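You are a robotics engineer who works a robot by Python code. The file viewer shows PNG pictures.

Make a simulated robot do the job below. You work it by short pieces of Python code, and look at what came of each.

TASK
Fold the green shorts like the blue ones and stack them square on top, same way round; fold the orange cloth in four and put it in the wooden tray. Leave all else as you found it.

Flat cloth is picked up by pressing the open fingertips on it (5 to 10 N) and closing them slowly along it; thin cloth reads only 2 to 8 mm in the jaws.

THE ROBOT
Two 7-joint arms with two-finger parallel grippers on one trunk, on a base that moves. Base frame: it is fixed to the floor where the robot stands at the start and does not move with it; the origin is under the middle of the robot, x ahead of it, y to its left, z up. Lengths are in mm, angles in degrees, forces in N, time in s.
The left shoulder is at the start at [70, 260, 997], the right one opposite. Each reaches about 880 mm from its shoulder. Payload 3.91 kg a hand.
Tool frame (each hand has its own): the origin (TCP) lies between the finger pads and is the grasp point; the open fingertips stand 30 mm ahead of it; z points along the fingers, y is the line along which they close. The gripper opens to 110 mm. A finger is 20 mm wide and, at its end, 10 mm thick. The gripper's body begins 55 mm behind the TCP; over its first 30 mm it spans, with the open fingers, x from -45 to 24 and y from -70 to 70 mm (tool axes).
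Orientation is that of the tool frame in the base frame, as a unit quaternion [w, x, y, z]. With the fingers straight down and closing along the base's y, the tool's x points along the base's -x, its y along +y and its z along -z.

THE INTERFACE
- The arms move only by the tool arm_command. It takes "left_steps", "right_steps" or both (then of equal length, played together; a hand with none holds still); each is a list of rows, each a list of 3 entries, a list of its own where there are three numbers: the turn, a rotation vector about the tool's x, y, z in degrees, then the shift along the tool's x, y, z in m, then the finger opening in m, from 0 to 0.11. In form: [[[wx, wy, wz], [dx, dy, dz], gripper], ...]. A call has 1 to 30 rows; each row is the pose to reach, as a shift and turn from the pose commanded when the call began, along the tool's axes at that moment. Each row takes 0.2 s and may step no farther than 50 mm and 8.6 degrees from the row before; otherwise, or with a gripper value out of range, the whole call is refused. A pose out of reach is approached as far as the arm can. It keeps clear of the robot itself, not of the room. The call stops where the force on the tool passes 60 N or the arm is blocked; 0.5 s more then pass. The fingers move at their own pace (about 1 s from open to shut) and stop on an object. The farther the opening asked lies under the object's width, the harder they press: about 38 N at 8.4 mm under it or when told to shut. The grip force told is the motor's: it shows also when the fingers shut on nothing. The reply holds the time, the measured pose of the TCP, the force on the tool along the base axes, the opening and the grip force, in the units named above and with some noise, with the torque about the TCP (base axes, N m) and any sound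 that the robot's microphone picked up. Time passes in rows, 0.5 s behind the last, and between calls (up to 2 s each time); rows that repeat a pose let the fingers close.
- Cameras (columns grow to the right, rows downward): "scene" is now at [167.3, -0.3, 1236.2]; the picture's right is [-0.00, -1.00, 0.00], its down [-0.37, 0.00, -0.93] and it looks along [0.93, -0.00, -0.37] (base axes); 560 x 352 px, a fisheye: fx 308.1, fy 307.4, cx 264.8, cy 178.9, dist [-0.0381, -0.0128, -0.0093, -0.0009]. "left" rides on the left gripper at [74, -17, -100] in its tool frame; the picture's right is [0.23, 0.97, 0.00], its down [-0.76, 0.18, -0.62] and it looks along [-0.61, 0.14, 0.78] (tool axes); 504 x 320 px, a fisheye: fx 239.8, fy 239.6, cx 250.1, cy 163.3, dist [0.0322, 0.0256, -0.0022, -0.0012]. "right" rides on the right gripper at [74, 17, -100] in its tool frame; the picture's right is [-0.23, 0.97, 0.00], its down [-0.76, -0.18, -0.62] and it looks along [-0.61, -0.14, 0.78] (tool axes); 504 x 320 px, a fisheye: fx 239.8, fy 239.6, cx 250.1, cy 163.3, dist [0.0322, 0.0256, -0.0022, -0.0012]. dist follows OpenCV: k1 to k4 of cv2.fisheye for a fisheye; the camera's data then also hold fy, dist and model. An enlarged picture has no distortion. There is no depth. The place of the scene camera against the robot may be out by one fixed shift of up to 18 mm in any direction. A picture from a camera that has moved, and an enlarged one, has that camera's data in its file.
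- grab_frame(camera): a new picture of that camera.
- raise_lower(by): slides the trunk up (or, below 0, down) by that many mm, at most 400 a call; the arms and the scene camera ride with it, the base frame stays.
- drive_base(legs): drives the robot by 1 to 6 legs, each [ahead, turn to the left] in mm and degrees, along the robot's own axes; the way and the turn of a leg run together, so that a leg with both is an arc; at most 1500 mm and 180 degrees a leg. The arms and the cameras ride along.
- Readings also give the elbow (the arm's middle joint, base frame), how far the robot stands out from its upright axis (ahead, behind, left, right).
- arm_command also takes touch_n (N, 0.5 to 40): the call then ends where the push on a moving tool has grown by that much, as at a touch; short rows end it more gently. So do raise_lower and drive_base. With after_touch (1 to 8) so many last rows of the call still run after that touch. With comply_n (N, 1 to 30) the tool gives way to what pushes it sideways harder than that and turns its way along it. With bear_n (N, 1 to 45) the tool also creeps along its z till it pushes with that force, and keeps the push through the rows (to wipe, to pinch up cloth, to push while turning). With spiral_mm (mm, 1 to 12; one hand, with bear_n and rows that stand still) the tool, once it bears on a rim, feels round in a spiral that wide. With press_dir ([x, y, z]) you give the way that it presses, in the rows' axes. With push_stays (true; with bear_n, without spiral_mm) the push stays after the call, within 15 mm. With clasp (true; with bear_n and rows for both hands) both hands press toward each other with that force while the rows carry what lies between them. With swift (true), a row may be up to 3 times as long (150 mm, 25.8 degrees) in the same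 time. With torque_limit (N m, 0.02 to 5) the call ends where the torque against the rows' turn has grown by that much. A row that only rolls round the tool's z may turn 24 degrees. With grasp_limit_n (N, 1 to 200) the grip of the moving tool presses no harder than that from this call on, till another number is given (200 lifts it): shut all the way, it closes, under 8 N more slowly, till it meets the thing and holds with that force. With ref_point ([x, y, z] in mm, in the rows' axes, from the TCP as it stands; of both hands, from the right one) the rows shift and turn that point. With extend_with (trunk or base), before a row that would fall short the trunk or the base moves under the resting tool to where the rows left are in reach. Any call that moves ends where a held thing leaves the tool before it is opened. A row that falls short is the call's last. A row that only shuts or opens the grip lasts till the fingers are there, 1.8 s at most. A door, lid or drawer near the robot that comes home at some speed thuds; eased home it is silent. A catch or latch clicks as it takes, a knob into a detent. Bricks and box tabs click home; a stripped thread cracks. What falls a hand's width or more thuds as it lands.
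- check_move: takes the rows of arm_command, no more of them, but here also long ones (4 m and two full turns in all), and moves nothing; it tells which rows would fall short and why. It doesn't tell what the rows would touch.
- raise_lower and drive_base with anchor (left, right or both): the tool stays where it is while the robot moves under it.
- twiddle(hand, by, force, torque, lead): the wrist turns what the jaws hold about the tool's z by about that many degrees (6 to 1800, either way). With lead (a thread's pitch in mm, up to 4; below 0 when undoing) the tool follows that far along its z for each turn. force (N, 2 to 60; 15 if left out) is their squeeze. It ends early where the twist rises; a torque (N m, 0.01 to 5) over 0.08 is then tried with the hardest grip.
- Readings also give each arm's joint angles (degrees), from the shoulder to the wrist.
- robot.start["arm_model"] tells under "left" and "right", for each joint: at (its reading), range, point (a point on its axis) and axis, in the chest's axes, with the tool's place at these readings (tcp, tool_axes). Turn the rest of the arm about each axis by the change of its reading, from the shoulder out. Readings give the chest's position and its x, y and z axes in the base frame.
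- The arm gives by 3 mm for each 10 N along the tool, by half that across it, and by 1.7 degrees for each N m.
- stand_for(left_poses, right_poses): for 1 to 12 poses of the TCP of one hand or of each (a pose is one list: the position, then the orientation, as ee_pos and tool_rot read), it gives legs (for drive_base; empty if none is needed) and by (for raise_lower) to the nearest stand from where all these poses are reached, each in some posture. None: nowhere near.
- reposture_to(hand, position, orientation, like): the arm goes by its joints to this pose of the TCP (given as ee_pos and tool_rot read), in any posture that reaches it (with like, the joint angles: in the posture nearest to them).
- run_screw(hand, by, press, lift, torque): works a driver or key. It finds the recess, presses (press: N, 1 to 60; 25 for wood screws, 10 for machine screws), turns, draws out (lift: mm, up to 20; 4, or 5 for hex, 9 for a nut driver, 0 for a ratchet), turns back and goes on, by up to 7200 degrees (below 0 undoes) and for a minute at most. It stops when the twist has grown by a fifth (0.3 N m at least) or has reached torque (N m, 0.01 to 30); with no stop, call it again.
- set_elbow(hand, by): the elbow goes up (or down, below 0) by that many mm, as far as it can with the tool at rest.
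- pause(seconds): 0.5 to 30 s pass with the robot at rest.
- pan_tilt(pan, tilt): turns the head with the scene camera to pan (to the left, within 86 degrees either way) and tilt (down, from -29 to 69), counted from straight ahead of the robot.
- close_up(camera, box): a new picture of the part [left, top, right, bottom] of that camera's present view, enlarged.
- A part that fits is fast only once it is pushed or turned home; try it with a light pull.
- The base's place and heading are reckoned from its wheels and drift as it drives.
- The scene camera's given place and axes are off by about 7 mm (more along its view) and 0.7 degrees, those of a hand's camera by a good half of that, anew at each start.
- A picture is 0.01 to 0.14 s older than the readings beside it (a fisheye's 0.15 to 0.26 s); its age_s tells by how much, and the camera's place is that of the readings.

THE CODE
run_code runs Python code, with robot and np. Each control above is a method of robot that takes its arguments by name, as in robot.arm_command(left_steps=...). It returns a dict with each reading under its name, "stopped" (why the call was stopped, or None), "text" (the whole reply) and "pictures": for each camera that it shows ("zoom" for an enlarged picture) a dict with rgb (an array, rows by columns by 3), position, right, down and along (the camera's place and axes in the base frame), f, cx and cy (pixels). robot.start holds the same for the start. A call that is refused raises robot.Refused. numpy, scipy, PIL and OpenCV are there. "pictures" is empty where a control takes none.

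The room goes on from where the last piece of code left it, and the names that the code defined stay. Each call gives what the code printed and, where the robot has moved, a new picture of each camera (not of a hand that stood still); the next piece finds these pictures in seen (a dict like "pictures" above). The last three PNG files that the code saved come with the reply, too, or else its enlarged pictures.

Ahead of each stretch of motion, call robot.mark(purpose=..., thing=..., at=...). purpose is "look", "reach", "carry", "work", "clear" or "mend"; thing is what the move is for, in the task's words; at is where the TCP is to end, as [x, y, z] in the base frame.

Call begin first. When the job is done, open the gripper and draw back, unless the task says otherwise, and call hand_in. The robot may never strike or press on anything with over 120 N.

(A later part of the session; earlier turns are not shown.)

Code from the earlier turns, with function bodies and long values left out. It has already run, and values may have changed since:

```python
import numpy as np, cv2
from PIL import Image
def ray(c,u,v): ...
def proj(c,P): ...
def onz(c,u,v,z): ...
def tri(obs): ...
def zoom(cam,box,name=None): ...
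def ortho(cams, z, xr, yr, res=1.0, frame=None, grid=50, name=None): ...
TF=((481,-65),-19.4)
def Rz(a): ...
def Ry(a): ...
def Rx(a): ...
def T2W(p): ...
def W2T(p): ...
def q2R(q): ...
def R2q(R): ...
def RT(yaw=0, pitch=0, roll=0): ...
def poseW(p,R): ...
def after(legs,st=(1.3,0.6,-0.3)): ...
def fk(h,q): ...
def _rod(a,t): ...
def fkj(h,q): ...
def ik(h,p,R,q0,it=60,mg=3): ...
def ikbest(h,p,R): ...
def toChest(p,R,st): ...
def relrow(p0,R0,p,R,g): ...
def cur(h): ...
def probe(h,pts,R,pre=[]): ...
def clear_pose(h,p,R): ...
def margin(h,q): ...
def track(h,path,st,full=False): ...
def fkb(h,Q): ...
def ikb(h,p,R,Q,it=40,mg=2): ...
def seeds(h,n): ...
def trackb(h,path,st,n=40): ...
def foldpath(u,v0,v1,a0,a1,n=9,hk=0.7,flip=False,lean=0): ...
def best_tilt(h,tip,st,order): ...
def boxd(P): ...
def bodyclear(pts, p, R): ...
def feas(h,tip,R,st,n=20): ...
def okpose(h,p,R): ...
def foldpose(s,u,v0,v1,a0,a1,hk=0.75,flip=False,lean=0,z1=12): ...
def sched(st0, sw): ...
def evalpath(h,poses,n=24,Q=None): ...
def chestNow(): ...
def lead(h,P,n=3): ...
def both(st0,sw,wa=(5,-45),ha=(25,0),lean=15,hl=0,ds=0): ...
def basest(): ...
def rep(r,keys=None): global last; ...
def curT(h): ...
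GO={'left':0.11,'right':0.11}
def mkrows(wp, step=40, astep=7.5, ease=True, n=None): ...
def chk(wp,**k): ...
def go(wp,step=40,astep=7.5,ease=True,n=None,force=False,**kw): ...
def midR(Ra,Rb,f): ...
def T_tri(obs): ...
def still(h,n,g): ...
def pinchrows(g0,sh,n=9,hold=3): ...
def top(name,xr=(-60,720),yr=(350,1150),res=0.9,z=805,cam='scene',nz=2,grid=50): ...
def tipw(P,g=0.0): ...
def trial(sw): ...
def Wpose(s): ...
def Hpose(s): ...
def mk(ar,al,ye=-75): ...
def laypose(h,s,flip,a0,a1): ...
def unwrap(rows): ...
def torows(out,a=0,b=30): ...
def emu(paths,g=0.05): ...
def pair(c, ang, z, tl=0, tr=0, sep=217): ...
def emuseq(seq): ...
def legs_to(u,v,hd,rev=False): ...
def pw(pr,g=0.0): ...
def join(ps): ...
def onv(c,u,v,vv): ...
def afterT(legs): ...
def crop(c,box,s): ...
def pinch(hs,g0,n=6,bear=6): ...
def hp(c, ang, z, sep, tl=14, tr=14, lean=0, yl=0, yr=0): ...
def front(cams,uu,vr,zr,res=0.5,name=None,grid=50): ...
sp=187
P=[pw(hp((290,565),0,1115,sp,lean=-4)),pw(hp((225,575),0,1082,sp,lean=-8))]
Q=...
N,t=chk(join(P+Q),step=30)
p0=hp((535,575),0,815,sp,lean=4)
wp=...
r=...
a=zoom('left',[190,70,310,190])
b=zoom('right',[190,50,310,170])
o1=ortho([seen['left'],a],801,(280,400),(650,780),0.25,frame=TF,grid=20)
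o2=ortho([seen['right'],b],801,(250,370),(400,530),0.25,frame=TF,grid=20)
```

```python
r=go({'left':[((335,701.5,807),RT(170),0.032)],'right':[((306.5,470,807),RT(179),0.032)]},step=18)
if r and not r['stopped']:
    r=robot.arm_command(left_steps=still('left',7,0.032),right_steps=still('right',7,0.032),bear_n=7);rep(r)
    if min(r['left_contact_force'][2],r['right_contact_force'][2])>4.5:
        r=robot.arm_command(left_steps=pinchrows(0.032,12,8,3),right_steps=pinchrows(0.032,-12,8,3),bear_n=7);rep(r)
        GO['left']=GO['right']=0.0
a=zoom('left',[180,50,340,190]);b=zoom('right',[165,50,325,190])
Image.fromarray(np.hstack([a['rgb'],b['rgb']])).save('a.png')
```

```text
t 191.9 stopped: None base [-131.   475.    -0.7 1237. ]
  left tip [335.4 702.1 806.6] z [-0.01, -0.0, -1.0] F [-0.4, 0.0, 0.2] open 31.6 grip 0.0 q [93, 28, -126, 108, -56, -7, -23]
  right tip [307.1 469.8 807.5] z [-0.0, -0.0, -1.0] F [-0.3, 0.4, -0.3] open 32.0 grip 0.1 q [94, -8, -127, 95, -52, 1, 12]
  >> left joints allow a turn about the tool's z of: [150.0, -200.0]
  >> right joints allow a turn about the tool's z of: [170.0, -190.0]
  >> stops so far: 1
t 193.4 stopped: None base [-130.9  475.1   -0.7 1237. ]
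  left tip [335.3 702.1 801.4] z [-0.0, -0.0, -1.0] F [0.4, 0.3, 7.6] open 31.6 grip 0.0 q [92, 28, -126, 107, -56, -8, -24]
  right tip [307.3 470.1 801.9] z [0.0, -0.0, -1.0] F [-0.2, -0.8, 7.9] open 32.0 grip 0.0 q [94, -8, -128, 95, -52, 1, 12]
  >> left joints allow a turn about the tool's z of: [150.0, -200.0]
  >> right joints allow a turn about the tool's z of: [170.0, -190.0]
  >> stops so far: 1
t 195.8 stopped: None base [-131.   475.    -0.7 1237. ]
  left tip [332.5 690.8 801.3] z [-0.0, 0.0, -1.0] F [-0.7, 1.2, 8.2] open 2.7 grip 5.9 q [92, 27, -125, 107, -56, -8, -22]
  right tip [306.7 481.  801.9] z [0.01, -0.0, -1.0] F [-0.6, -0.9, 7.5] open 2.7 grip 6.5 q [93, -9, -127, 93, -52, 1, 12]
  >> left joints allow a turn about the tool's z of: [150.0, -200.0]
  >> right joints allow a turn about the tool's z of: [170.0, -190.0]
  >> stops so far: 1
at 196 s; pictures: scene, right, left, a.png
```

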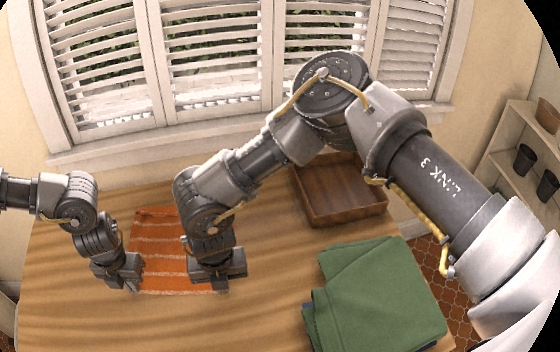

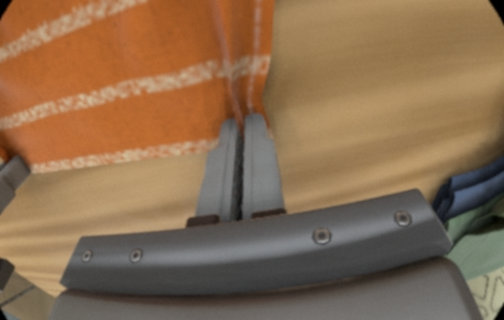

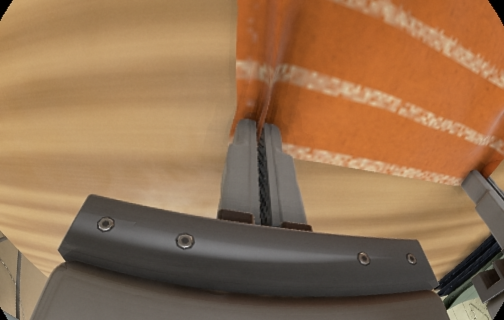

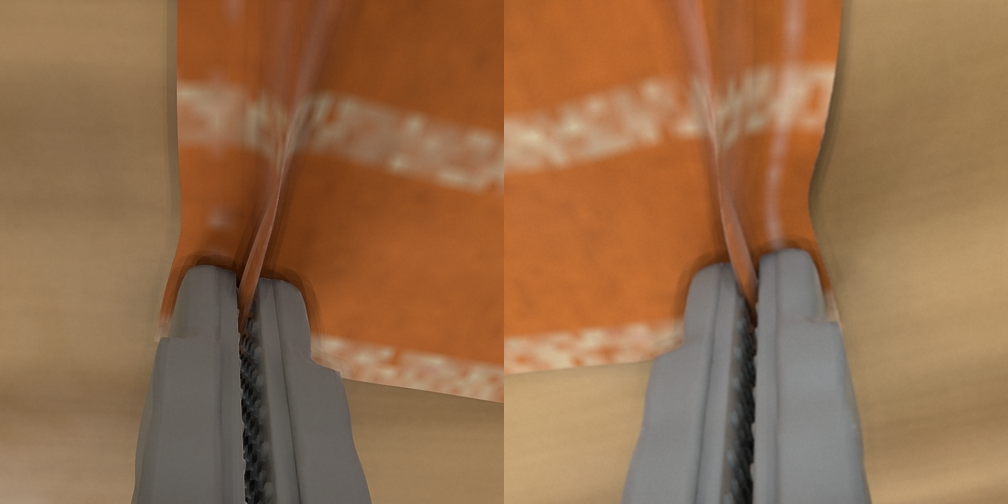

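```python
def hq(c,ang,z,sep,lean=0,tl=0,tr=0,yl=0,yr=0):
    d=Rz(ang)@np.array([0,1.,0]);C=np.array([c[0],c[1],z],float)
    return {'left':(C+d*sep/2,Rz(ang)@Rx(-tl)@Ry(-lean)@RT(180+yl)),'right':(C-d*sep/2,Rz(ang)@Rx(tr)@Ry(-lean)@RT(180+yr))}
sp=212.5
robot.mark(purpose='work',thing='orange cloth',at=[float(x) for x in T2W([270,670,835])])
r=go(join([pw(hq((325,585),-7,850,sp,yl=-2,yr=4)),pw(hq((345,572),-3,1000,sp,4)),pw(hq((325,560),0,1140,sp,5))]),step=25)
z1=zoom('scene',[40,110,260,330],'b.png')
```

```text
t 199.6 stopped: None base [-130.9  475.1   -0.7 1235.6]
  left tip [ 327.1  666.3 1137.4] z [0.09, 0.0, -1.0] F [-0.7, -1.5, 0.1] open 2.7 grip 6.6 q [134, 28, -112, 120, -71, 28, 0]
  right tip [ 328.3  454.2 1137.4] z [0.08, 0.0, -1.0] F [0.3, 2.0, 0.0] open 2.7 grip 6.4 q [131, 3, -107, 104, -66, 32, 11]
  >> left joints allow a turn about the tool's z of: [170.0, -170.0]
  >> right joints allow a turn about the tool's z of: [160.0, -190.0]
  >> stops so far: 1
at 200 s; pictures: scene, right, left, b.png
```

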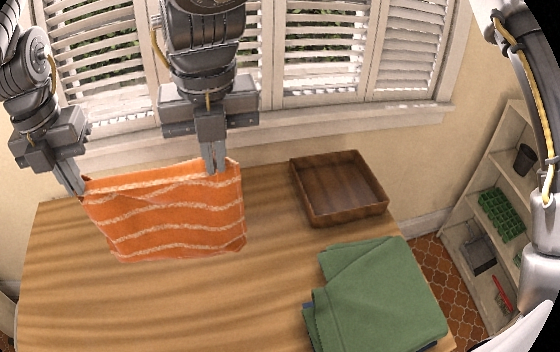

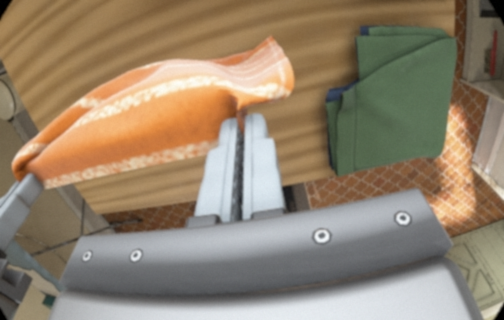

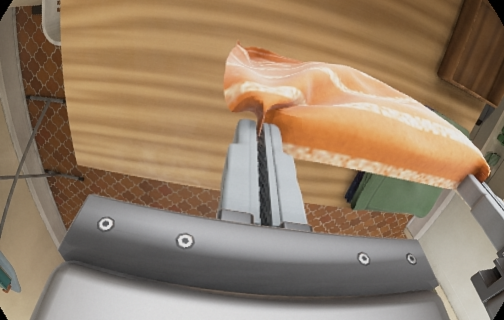

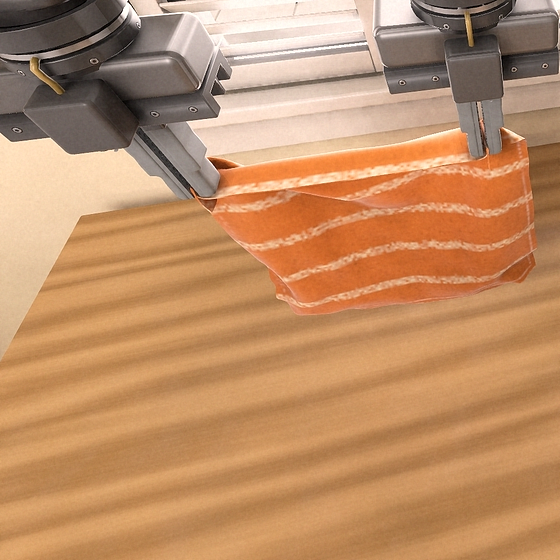

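```python
z1=zoom('scene',[100,205,180,285]);z2=zoom('scene',[175,205,255,285])
Image.fromarray(np.hstack([z1['rgb'],z2['rgb']])).save('a.png')
a=zoom('left',[215,20,375,140]);b=zoom('right',[150,20,310,140])
Image.fromarray(np.hstack([a['rgb'],b['rgb']])).save('b.png')
z3=zoom('scene',[70,130,260,280])
o=front([seen['scene'],z3],355,(370,760),(780,1190),0.5,'c.png')
```

```text
at 204 s; pictures: a.png, b.png, c.png
```

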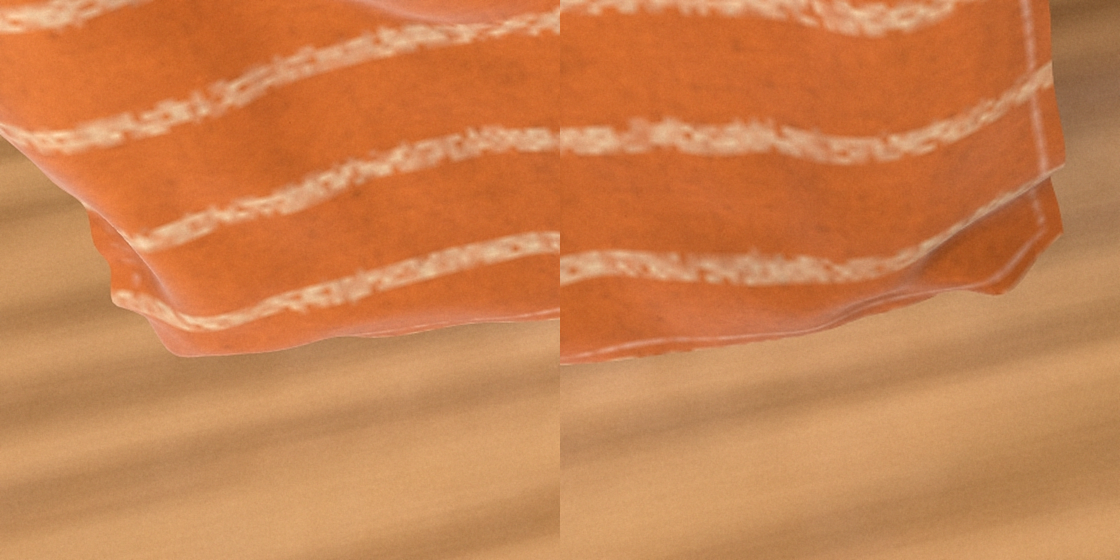

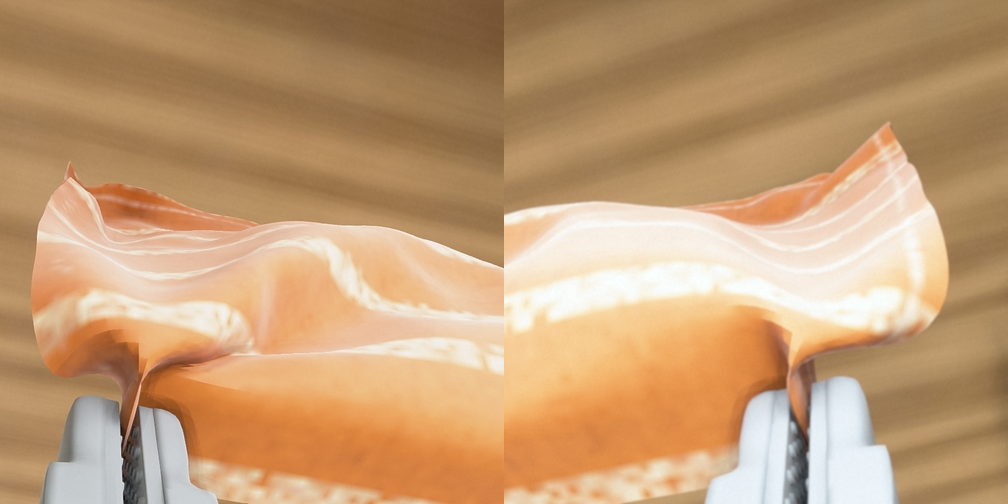

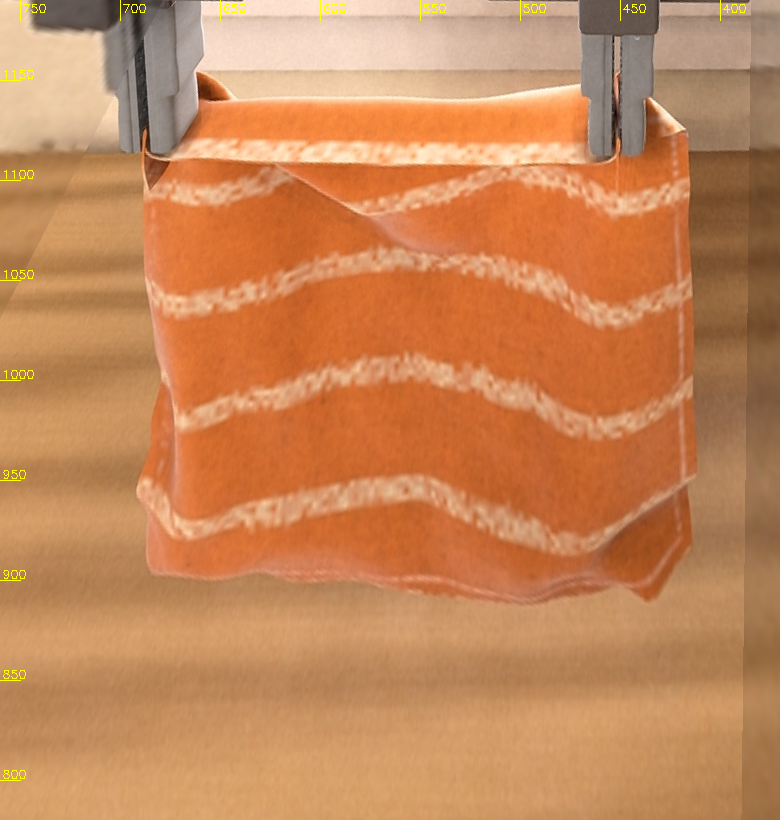

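```python
sp=212;VC=555
P=[pw(hq((270,VC),0,1110,sp,0)),pw(hq((228,VC),0,1078,sp,-6))]
Q=[pw(hq((262,VC),0,1062,sp,-6)),pw(hq((310,VC),0,1040,sp,-6)),pw(hq((365,VC),0,990,sp,-3)),pw(hq((410,VC),0,948,sp,0))]
N,t=chk(join(P+Q),step=20);print(t)
if 'every row' in t:
    r=go(join(P),step=25)
    if r and not r['stopped']: r=go(join(Q),step=18)
    o=top('a.png',xr=(200,600),yr=(350,780),res=0.55,nz=2,z=802)
    z1=zoom('scene',[90,180,280,330],'b.png')
```

```text
every row is in reach
t 205.6 stopped: None base [-131.   475.    -0.7 1235.5]
  left tip [ 227.8  660.5 1078. ] z [-0.11, -0.01, -0.99] F [-0.2, -1.0, 0.0] open 2.7 grip 6.2 q [128, 30, -109, 136, -65, 29, 17]
  right tip [ 226.9  448.6 1077.8] z [-0.1, -0.0, -0.99] F [0.6, 1.4, -0.3] open 2.7 grip 6.2 q [124, 4, -102, 120, -62, 30, 28]
  >> left joints allow a turn about the tool's z of: [190.0, -150.0]
  >> right joints allow a turn about the tool's z of: [140.0, -200.0]
  >> stops so far: 1
t 209.8 stopped: None base [-130.9  475.1   -0.7 1236.2]
  left tip [409.7 661.5 948.2] z [0.0, 0.0, -1.0] F [-1.6, -2.4, 0.0] open 2.7 grip 5.9 q [110, 21, -123, 99, -62, 14, -13]
  right tip [409.7 448.7 947.8] z [-0.0, 0.0, -1.0] F [0.3, 2.7, -0.5] open 2.7 grip 6.0 q [109, -3, -123, 84, -58, 22, -3]
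  >> left joints allow a turn about the tool's z of: [160.0, -190.0]
  >> right joints allow a turn about the tool's z of: [180.0, -180.0]
  >> stops so far: 1
at 210 s; pictures: scene, right, left, a.png, b.png
```

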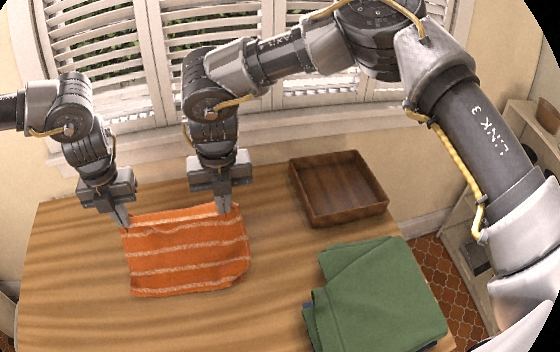

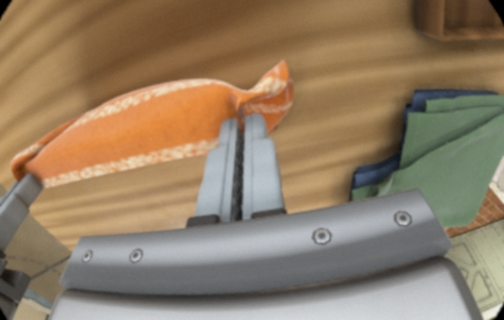

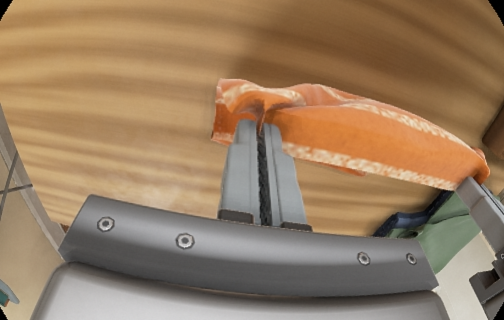

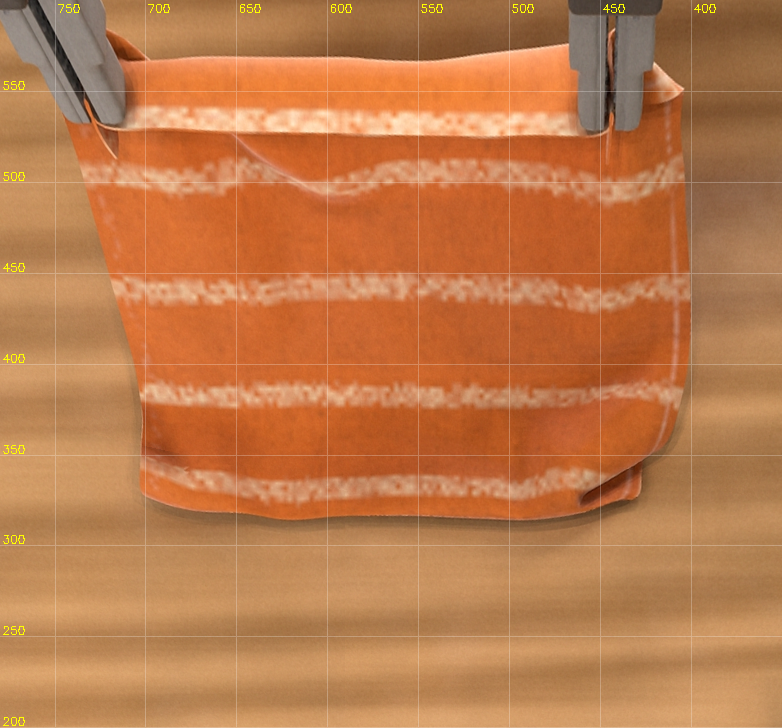

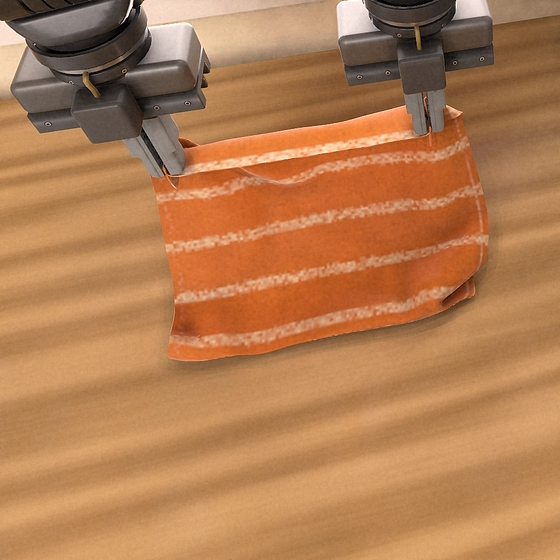

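```python
robot.mark(purpose='mend',thing='orange cloth',at=[float(x) for x in T2W([235,660,835])])
sp=211
P=[pw(hq((395,VC),0,1020,sp,2)),pw(hq((410,VC),0,1085,sp,4)),pw(hq((480,VC),0,1100,sp,8)),pw(hq((530,VC),0,1080,sp,10))]
Q=[pw(hq((505,VC),0,1045,sp,10)),pw(hq((420,VC),0,965,sp,8)),pw(hq((320,VC),0,870,sp,4)),pw(hq((265,VC),0,822,sp,0)),pw(hq((235,VC),0,806,sp,0))]
N,t=chk(join(P+Q),step=25);print(t)
if 'every row' in t:
    r=go(join(P),step=25)
    if r and not r['stopped']: r=go(join(Q),step=22)
    o=top('a.png',xr=(180,620),yr=(350,780),res=0.55,nz=2,z=802)
```

```text
every row is in reach
t 213.7 stopped: None base [-131.   475.    -0.7 1236.4]
  left tip [ 530.2  661.5 1080.1] z [0.17, 0.0, -0.99] F [-0.7, -0.7, -0.2] open 2.7 grip 5.7 q [119, 14, -125, 74, -66, 26, -30]
  right tip [ 530.6  450.  1079. ] z [0.17, -0.01, -0.98] F [-0.1, 1.2, -0.3] open 2.7 grip 6.8 q [117, -12, -130, 55, -62, 38, -21]
  >> left joints allow a turn about the tool's z of: [150.0, -210.0]
  >> right joints allow a turn about the tool's z of: [210.0, -170.0]
  >> stops so far: 1
t 219.1 stopped: None base [-130.9  475.1   -0.7 1236.1]
  left tip [236.3 659.  804.9] z [0.0, 0.0, -1.0] F [-0.3, -0.2, -0.1] open 2.7 grip 6.5 q [90, 22, -126, 126, -60, -20, 9]
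  right tip [235.  450.3 805.9] z [0.0, 0.0, -1.0] F [0.1, 0.8, 0.0] open 2.7 grip 6.5 q [91, -5, -123, 111, -58, -10, 22]
  >> left joints allow a turn about the tool's z of: [180.0, -160.0]
  >> right joints allow a turn about the tool's z of: [150.0, -200.0]
  >> stops so far: 1
at 219 s; pictures: scene, right, left, a.png
```

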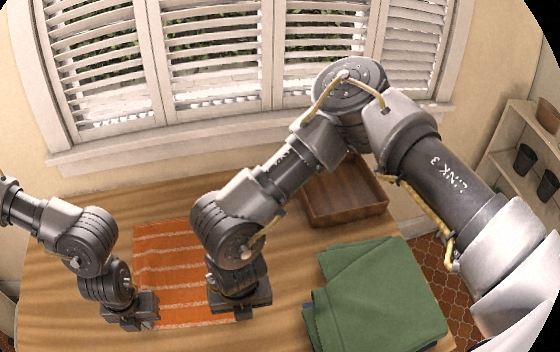

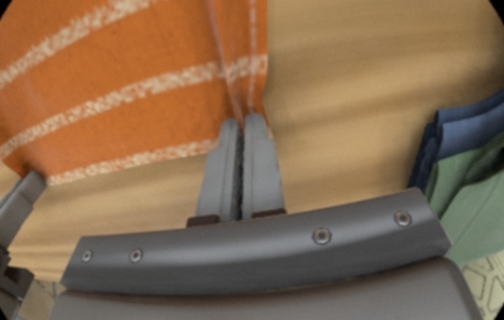

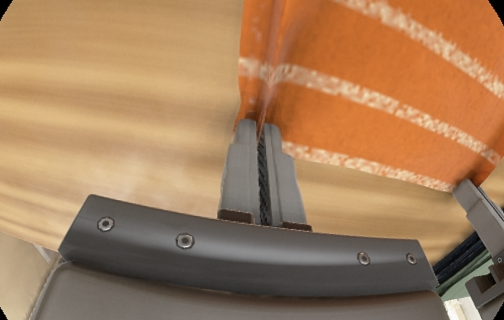

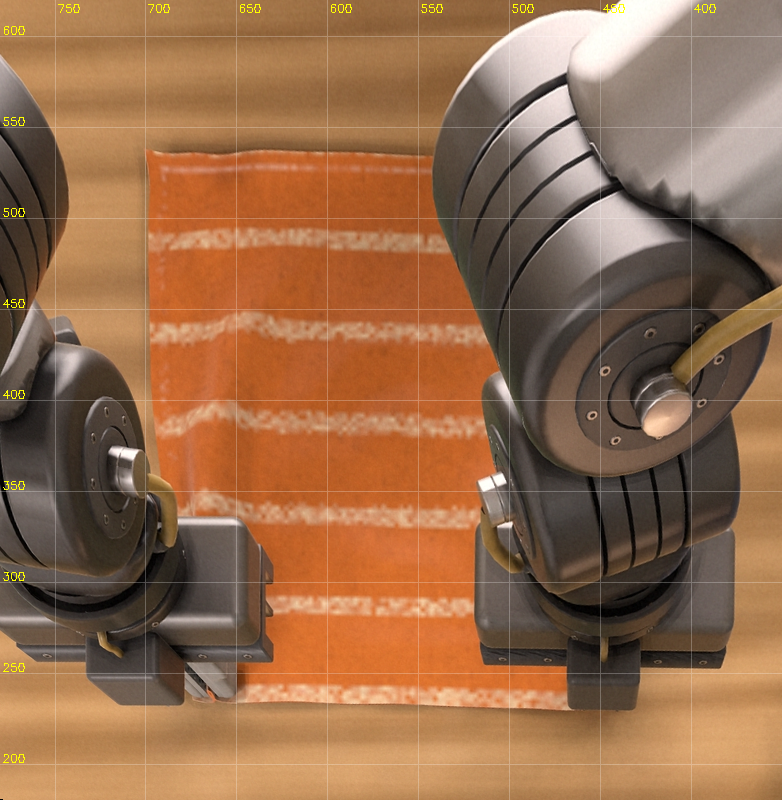

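```python
robot.mark(purpose='clear',thing='orange cloth',at=[float(x) for x in T2W([240,675,860])])
def unpinch(g1,sh,n=6,pre=3):
    return [[[0,0,0],[0,0,0],0.0]]*pre+[[[0,0,0],[0,sh*k/n/1000,0],g1*k/n] for k in range(1,n+1)]
r=robot.arm_command(left_steps=unpinch(0.031,-12),right_steps=unpinch(0.031,12),bear_n=5);rep(r)
GO['left']=GO['right']=0.031
robot.mark(purpose='reach',thing='orange cloth',at=[float(x) for x in T2W([375,680,832])])
tl,_=curT('left');tr,_=curT('right')
wp={'left':[(tl+[0,0,25],RT(180),0.032),((300,695,865),RT(225,4),0.036),((374,688,850),RT(270,6),0.04)],
    'right':[(tr+[0,0,25],RT(180),0.032),((300,415,865),RT(135,4),0.036),((374,412,850),RT(90,6),0.04)]}
r=go(wp,step=28)
o=top('a.png',xr=(180,620),yr=(350,780),res=0.55,nz=2,z=802)
```

```text
t 221.2 stopped: None base [-131.   475.    -0.7 1236.1]
  left tip [236.3 670.  801.4] z [0.0, -0.0, -1.0] F [-1.0, -1.8, 6.2] open 30.4 grip 0.1 q [90, 25, -126, 126, -59, -21, 7]
  right tip [235.3 439.4 802. ] z [0.0, 0.01, -1.0] F [0.5, 1.7, 4.6] open 30.4 grip 0.1 q [91, -3, -124, 112, -58, -11, 21]
  >> left joints allow a turn about the tool's z of: [180.0, -160.0]
  >> right joints allow a turn about the tool's z of: [150.0, -200.0]
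  >> stops so far: 1
t 225.7 stopped: None base [-131.   475.    -0.7 1237. ]
  left tip [374.  688.4 848.4] z [0.0, -0.1, -0.99] F [-0.1, 0.1, 0.4] open 39.8 grip 0.1 q [94, 32, -117, 103, -59, 0, 70]
  right tip [374.4 411.3 848.7] z [-0.0, 0.1, -0.99] F [0.3, 0.2, -0.1] open 39.8 grip 0.1 q [91, 10, -112, 92, -62, 1, 81]
  >> left joints allow a turn about the tool's z of: [250.0, -100.0]
  >> right joints allow a turn about the tool's z of: [90.0, -270.0]
  >> stops so far: 1
at 226 s; pictures: scene, right, left, a.png
```

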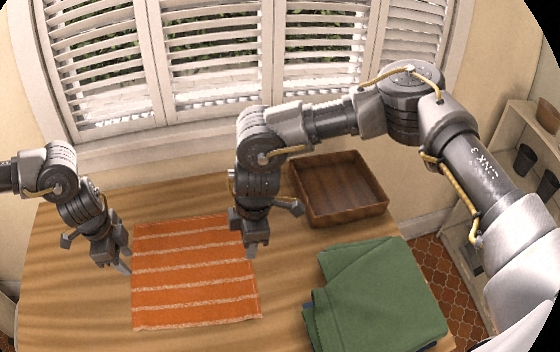

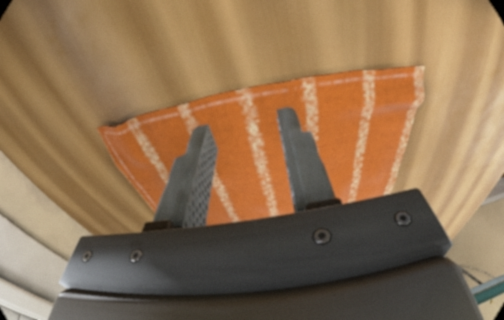

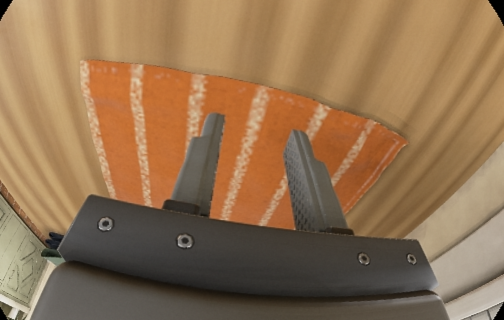

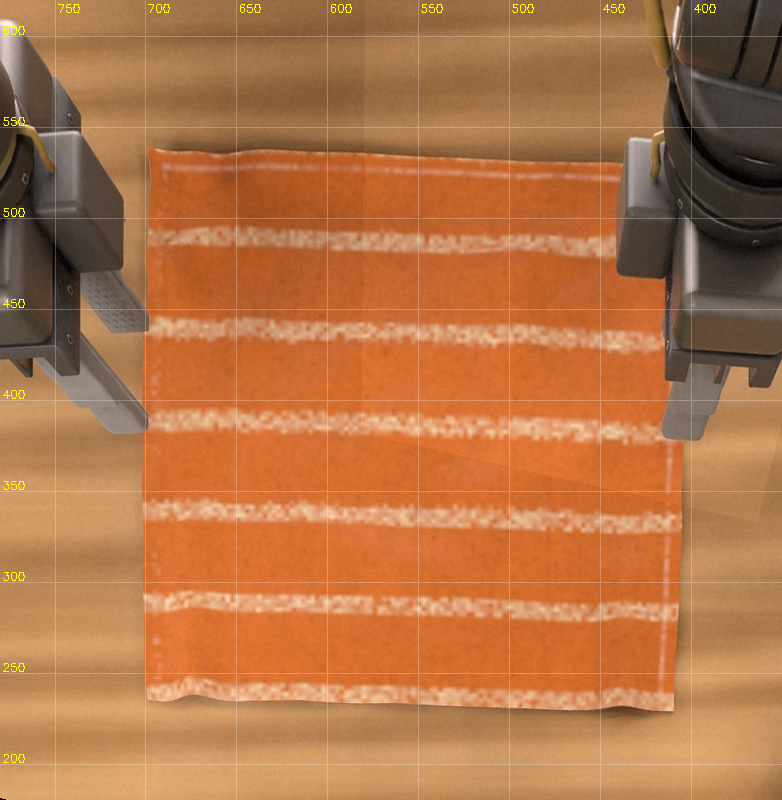

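```python
o1=ortho([seen['left']],801,(200,560),(620,740),0.5,frame=TF,grid=20)
o2=ortho([seen['right']],801,(200,560),(370,490),0.5,frame=TF,grid=20)
Image.fromarray(np.hstack([o1,o2])).save('b.png')
st0=basest()
def hm(c,ang,z,sep,t=20,lean=0):
    return hp(c,ang,z,sep,t,t,lean)
for ang in (-90,-60,-45,45,60,90):
  for c in ((330,540),):
    seq=[(hm(c,ang*0.5,900,200,15),st0),(hm(c,ang,860,108,20),st0),(hm(c,ang,802,108,20),st0),(hm(c,ang,950,108,20),st0),(hm(c,ang/2,1000,108,20),st0),(hm(c,0,1000,108,20),st0)]
    print(ang,c,emuseq(seq))
```

```text
-90 (330, 540) right hand would fall short: row 2, 3, 4, 5 (row 2: joint 5, 7 at its end (1 is at the shoulder); short by 70.0 mm and 36.0
-60 (330, 540) right hand would fall short: row 4 (row 4: joint 5, 7 at its end (1 is at the shoulder); short by 95.0 mm and 0.0
-45 (330, 540) every row is in reach
45 (330, 540) every row is in reach
60 (330, 540) left hand would fall short: row 4 (row 4: joint 5, 7 at its end (1 is at the shoulder); short by 73.0 mm and 0.0
90 (330, 540) left hand would fall short: row 2, 3, 4, 5 (row 2: joint 7 at its end (1 is at the shoulder); short by 63.0 mm and 32.0 | right hand would fall short: row 2, 3, 4 (row 2: joint 2, 3 at its end (1 is at the shoulder); short by 8.0 mm and 4.0
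at 226 s; pictures: scene, b.png
```

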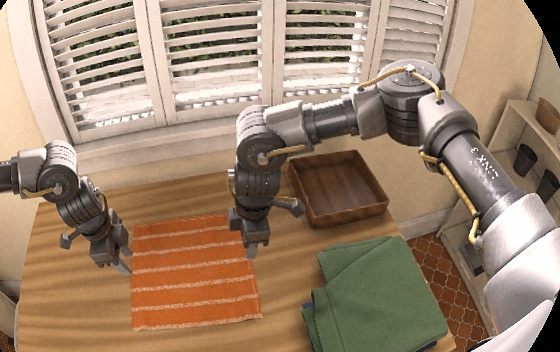

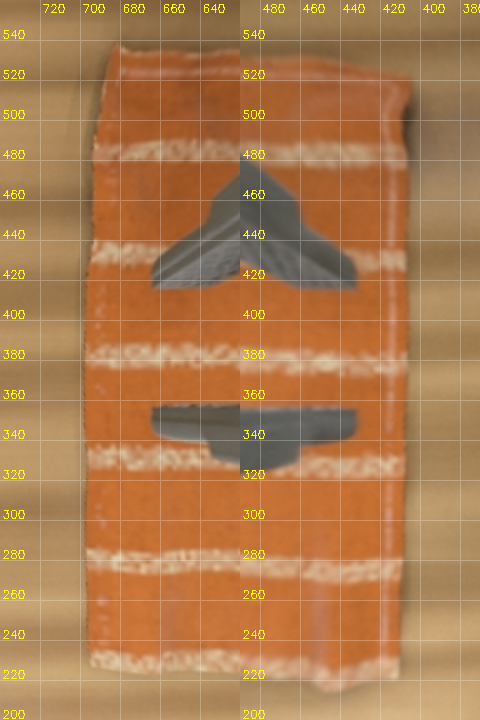

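```python
r=go({'left':[((379,683,806),RT(269,6),0.04)],'right':[((375,422,806),RT(89,6),0.04)]},step=18)
if r and not r['stopped']:
    r=robot.arm_command(left_steps=still('left',7,0.04),right_steps=still('right',7,0.04),bear_n=7);rep(r)
    if min(r['left_contact_force'][2],r['right_contact_force'][2])>4.5:
        r=pinch(['left','right'],{'left':0.04,'right':0.04},n=5,bear=7)
o=top('a.png',xr=(180,620),yr=(350,780),res=0.55,nz=2,z=802)
```

```text
t 227.1 stopped: None base [-131.   475.    -0.7 1231.9]
  left tip [378.9 682.7 806.1] z [0.0, -0.1, -0.99] F [0.0, 0.2, 0.2] open 39.8 grip 0.1 q [89, 30, -118, 99, -56, -3, 67]
  right tip [374.8 422.4 806.3] z [0.0, 0.11, -0.99] F [0.2, -0.1, -0.1] open 39.8 grip 0.0 q [88, 8, -115, 88, -59, -1, 82]
  >> left joints allow a turn about the tool's z of: [240.0, -110.0]
  >> right joints allow a turn about the tool's z of: [100.0, -270.0]
  >> stops so far: 1
t 228.7 stopped: None base [-131.   475.    -0.7 1231.9]
  left tip [378.8 682.4 802.4] z [0.0, -0.1, -0.99] F [-0.2, 0.5, 6.7] open 39.8 grip 0.1 q [89, 30, -118, 98, -56, -3, 66]
  right tip [374.6 423.1 803.1] z [0.01, 0.11, -0.99] F [0.1, -0.5, 6.8] open 39.8 grip 0.0 q [87, 7, -115, 88, -58, -1, 81]
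  >> left joints allow a turn about the tool's z of: [240.0, -110.0]
  >> right joints allow a turn about the tool's z of: [100.0, -270.0]
  >> stops so far: 1
t 235.7 stopped: None base [-131.   475.    -0.7 1231.9]
  left tip [378.8 682.1 802.4] z [0.0, -0.1, -0.99] F [0.0, 0.7, 5.1] open 2.0 grip 29.3 q [89, 30, -118, 98, -56, -3, 66]
  right tip [374.1 423.6 803.1] z [0.01, 0.11, -0.99] F [-1.5, -0.6, 9.0] open 2.7 grip 5.3 q [87, 7, -115, 88, -58, -2, 81]
  >> left joints allow a turn about the tool's z of: [240.0, -110.0]
  >> right joints allow a turn about the tool's z of: [100.0, -270.0]
  >> stops so far: 1
at 236 s; pictures: scene, right, left, a.png
```

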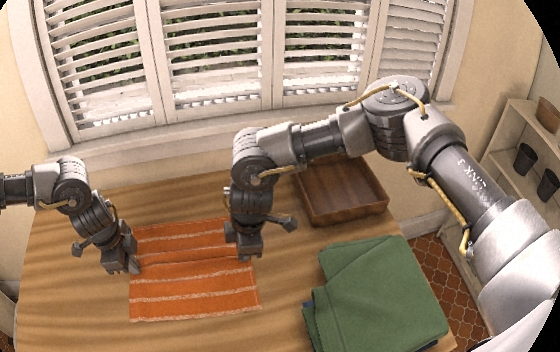

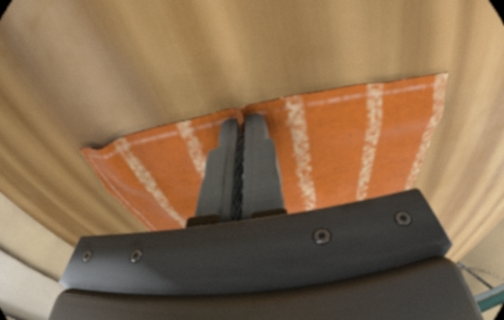

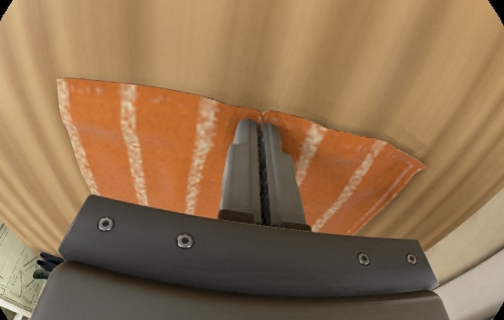

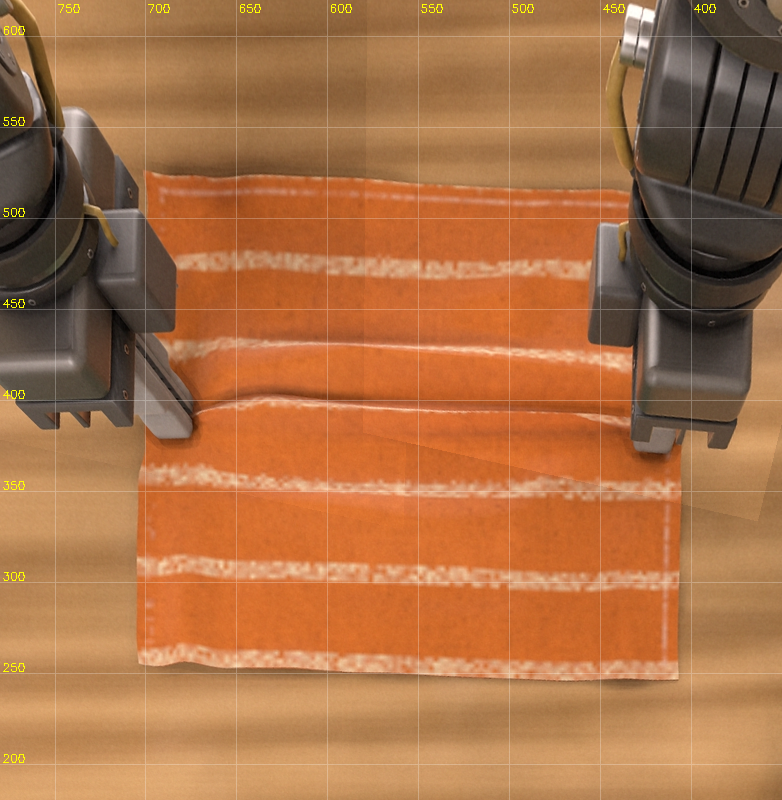

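```python
robot.mark(purpose='work',thing='orange cloth',at=[float(x) for x in T2W([392,692,830])])
sp=259
w=np.array([-0.707,0.707]);E=np.array([305.,595.])
P=[pw(hp((377,553),-1,880,sp,6,6)),pw(hp((380,548),-5,965,sp,6,6)),pw(hp((405,510),-28,985,sp,6,6)),pw(hp(E-175*w,-45,965,sp,6,6,lean=5))]
Q=[pw(hp(E-150*w,-45,935,sp,6,6,lean=10)),pw(hp(E-100*w,-45,895,sp,6,6,lean=20)),pw(hp(E-40*w,-45,842,sp,6,6,lean=32)),pw(hp(E,-45,814,sp,6,6,lean=40))]
N,t=chk(join(P+Q),step=25);print(t)
if 'every row' in t:
    r=go(join(P),step=25)
    z1=zoom('scene',[130,130,330,300],'b.png')
```

```text
right hand would fall short: row 21, 22, 23, 24, 25, 26 (row 21: joint 5, 7 at its end (1 is at the shoulder); short by 21.0 mm and 3.0 degrees; the last pose is in reach with the trunk moved by 150.0 mm; with extend_with the robot looks for a place from which the rows are in reach)
at 236 s; pictures: scene
```

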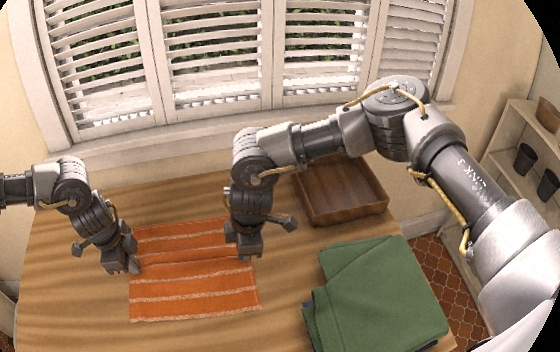

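```python
def plan1(E,ang,ln):
    w=-(Rz(ang)@np.array([1.,0,0]))[:2];E=np.array(E,float)
    P=[pw(hp((377,553),-1,880,sp,6,6)),pw(hp((380,548),-5,965,sp,6,6)),pw(hp((np.array([380,548])+E-175*w)/2,ang*0.6,985,sp,6,6)),pw(hp(E-175*w,ang,965,sp,6,6,lean=5))]
    Q=[pw(hp(E-150*w,ang,935,sp,6,6,lean=10)),pw(hp(E-100*w,ang,895,sp,6,6,lean=ln*.5)),pw(hp(E-40*w,ang,842,sp,6,6,lean=ln*.8)),pw(hp(E,ang,812,sp,6,6,lean=ln))]
    return P,Q
for E_,ang,ln in (((345,570),-45,35),((360,560),-45,30),((350,580),-40,30),((340,580),-35,35),((370,570),-40,35)):
    P,Q=plan1(E_,ang,ln);N,t=chk(join(P+Q),step=25);print(E_,ang,ln,' | '.join(x.split(' degrees')[0] for x in t.split('\n')))
```

```text
(345, 570) -45 35 right hand would fall short: row 25, 26, 27, 28 (row 25: joint 5, 7 at its end (1 is at the shoulder); short by 5.0 mm and 1.0
(360, 560) -45 30 left hand would fall short: row 17 (row 17: joint 3 at its end (1 is at the shoulder); short by 11.0 mm and 3.0 | right hand would fall short: row 27, 28 (row 27: joint 2, 7 at its end (1 is at the shoulder); short by 11.0 mm and 1.0
(350, 580) -40 30 right hand would fall short: row 26, 27 (row 26: joint 2, 5 at its end (1 is at the shoulder); short by 6.0 mm and 1.0
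(340, 580) -35 35 right hand would fall short: row 26, 27 (row 26: joint 2, 5 at its end (1 is at the shoulder); short by 21.0 mm and 3.0
(370, 570) -40 35 left hand would fall short: row 16, 17 (row 16: joint 3 at its end (1 is at the shoulder); short by 4.0 mm and 0.0 | right hand would fall short: row 27, 28 (row 27: joint 2, 5 at its end (1 is at the shoulder); short by 14.0 mm and 2.0
at 236 s; pictures: scene
```

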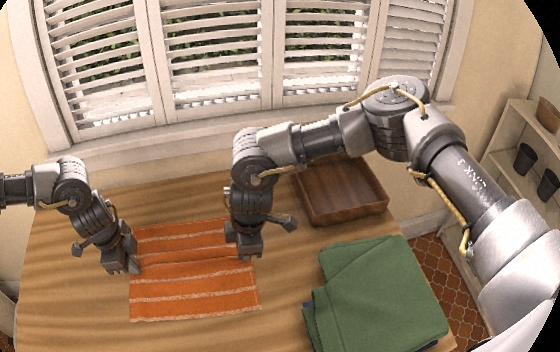

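```python
ok=[]
for E_,ang,ln in (((340,555),-40,30),((330,545),-40,32),((335,550),-36,32),((325,555),-38,28),((340,560),-42,25),((330,560),-40,22)):
    P,Q=plan1(E_,ang,ln);N,t=chk(join(P+Q),step=25);print(E_,ang,ln,' | '.join(x.split(' degrees')[0] for x in t.split('\n')))
    if 'every row' in t:ok.append((E_,ang,ln))
```

```text
(340, 555) -40 30 right hand would fall short: row 27, 28 (row 27: joint 5, 7 at its end (1 is at the shoulder); short by 11.0 mm and 1.0
(330, 545) -40 32 right hand would fall short: row 26, 27, 28 (row 26: joint 5, 7 at its end (1 is at the shoulder); short by 17.0 mm and 2.0
(335, 550) -36 32 right hand would fall short: row 26, 27 (row 26: joint 2, 5, 7 at its end (1 is at the shoulder); short by 8.0 mm and 1.0
(325, 555) -38 28 right hand would fall short: row 26, 27 (row 26: joint 5, 7 at its end (1 is at the shoulder); short by 11.0 mm and 1.0
(340, 560) -42 25 every row is in reach
(330, 560) -40 22 every row is in reach
at 236 s; pictures: scene
```

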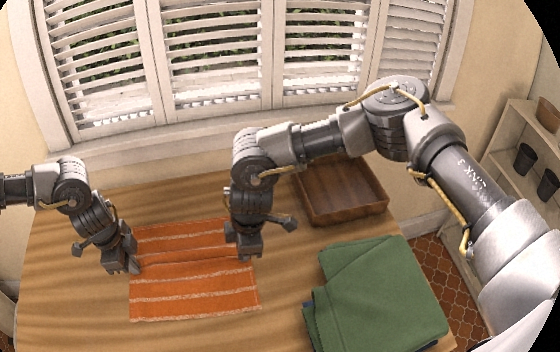

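```python
P,Q=plan1((340,560),-42,25)
r=go(join(P),step=25)
z1=zoom('scene',[130,130,330,300],'b.png')
```

```text
t 239.9 stopped: None base [-131.   475.    -0.7 1231.5]
  left tip [557.8 539.7 960.4] z [-0.01, -0.14, -0.99] F [-0.7, 0.1, -0.2] open 2.0 grip 29.2 q [100, -8, -135, 36, -59, 48, 14]
  right tip [385.  346.4 960.4] z [0.13, 0.02, -0.99] F [0.2, 0.4, 0.1] open 2.7 grip 5.1 q [107, 17, -112, 108, -68, 4, 130]
  >> left joints allow a turn about the tool's z of: [200.0, -170.0]
  >> right joints allow a turn about the tool's z of: [40.0, -310.0]
  >> stops so far: 1
at 240 s; pictures: scene, right, left, b.png
```

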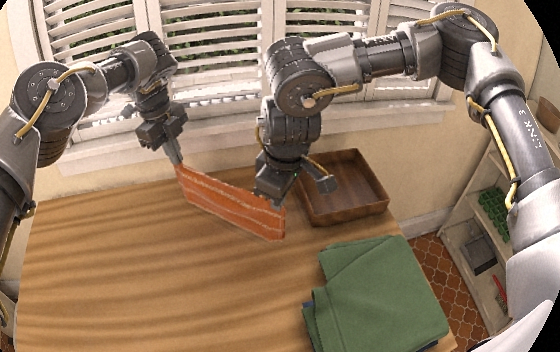

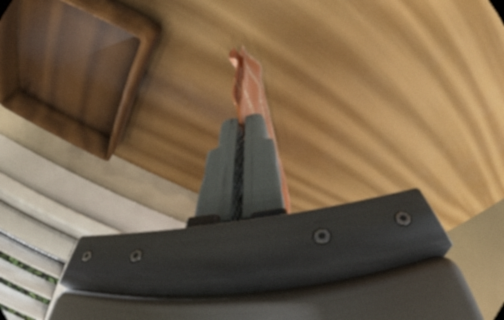

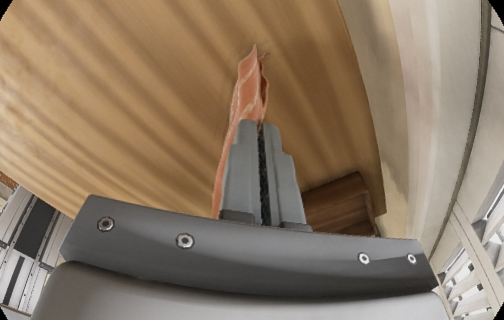

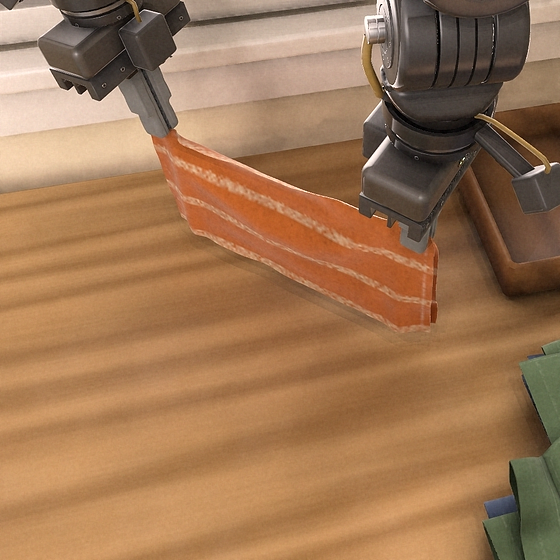

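```python
r=go(join(Q),step=18)
o=top('a.png',xr=(200,640),yr=(300,760),res=0.55,nz=2,z=803)
```

```text
NOT RUN 16 right hand would fall short: row 16 (row 16: joint 5, 7 at its end (1 is at the shoulder); short by 8.0 mm and 1.0 degrees; the last pose is in reach with the trunk moved by 50.0 mm; with extend_with the robot looks for a place from which the rows are in reach)
at 240 s; pictures: scene, a.png
```

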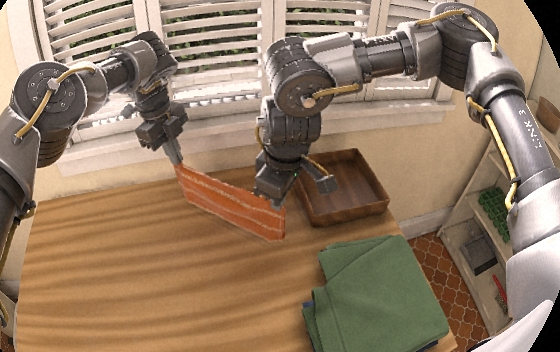

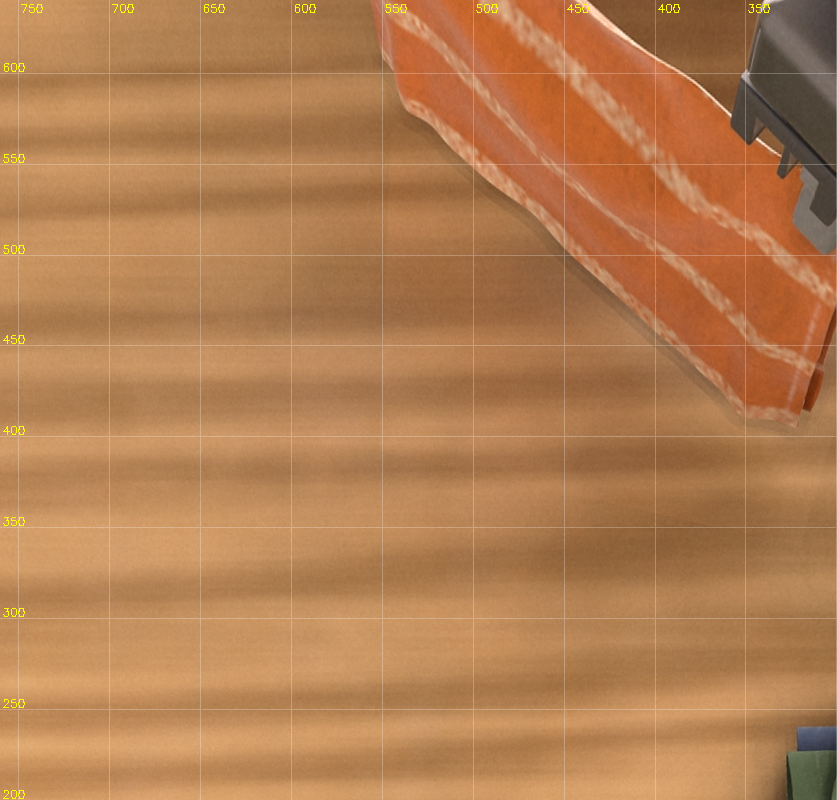

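```python
for ln in (22,19,16):
    P,Q=plan1((340,560),-42,ln)
    if 'every row' in chk(join(Q),step=18)[1]:break
print(ln)
r=go(join(Q),step=18)
o=top('a.png',xr=(200,640),yr=(300,760),res=0.55,nz=2,z=803)
```

```text
22
t 244.0 stopped: None base [-130.9  475.1   -0.7 1232.1]
  left tip [425.9 656.9 813.3] z [0.21, -0.33, -0.92] F [-0.1, -0.3, -0.1] open 2.0 grip 29.5 q [88, 36, -119, 99, -37, -8, 17]
  right tip [252.8 464.1 812.5] z [0.35, -0.17, -0.92] F [0.1, 0.3, -0.5] open 2.7 grip 4.6 q [88, -20, -122, 109, -83, -22, 172]
  >> left joints allow a turn about the tool's z of: [200.0, -160.0]
  >> right joints allow a turn about the tool's z of: [0.0, -340.0]
  >> stops so far: 1
at 244 s; pictures: scene, right, left, a.png
```

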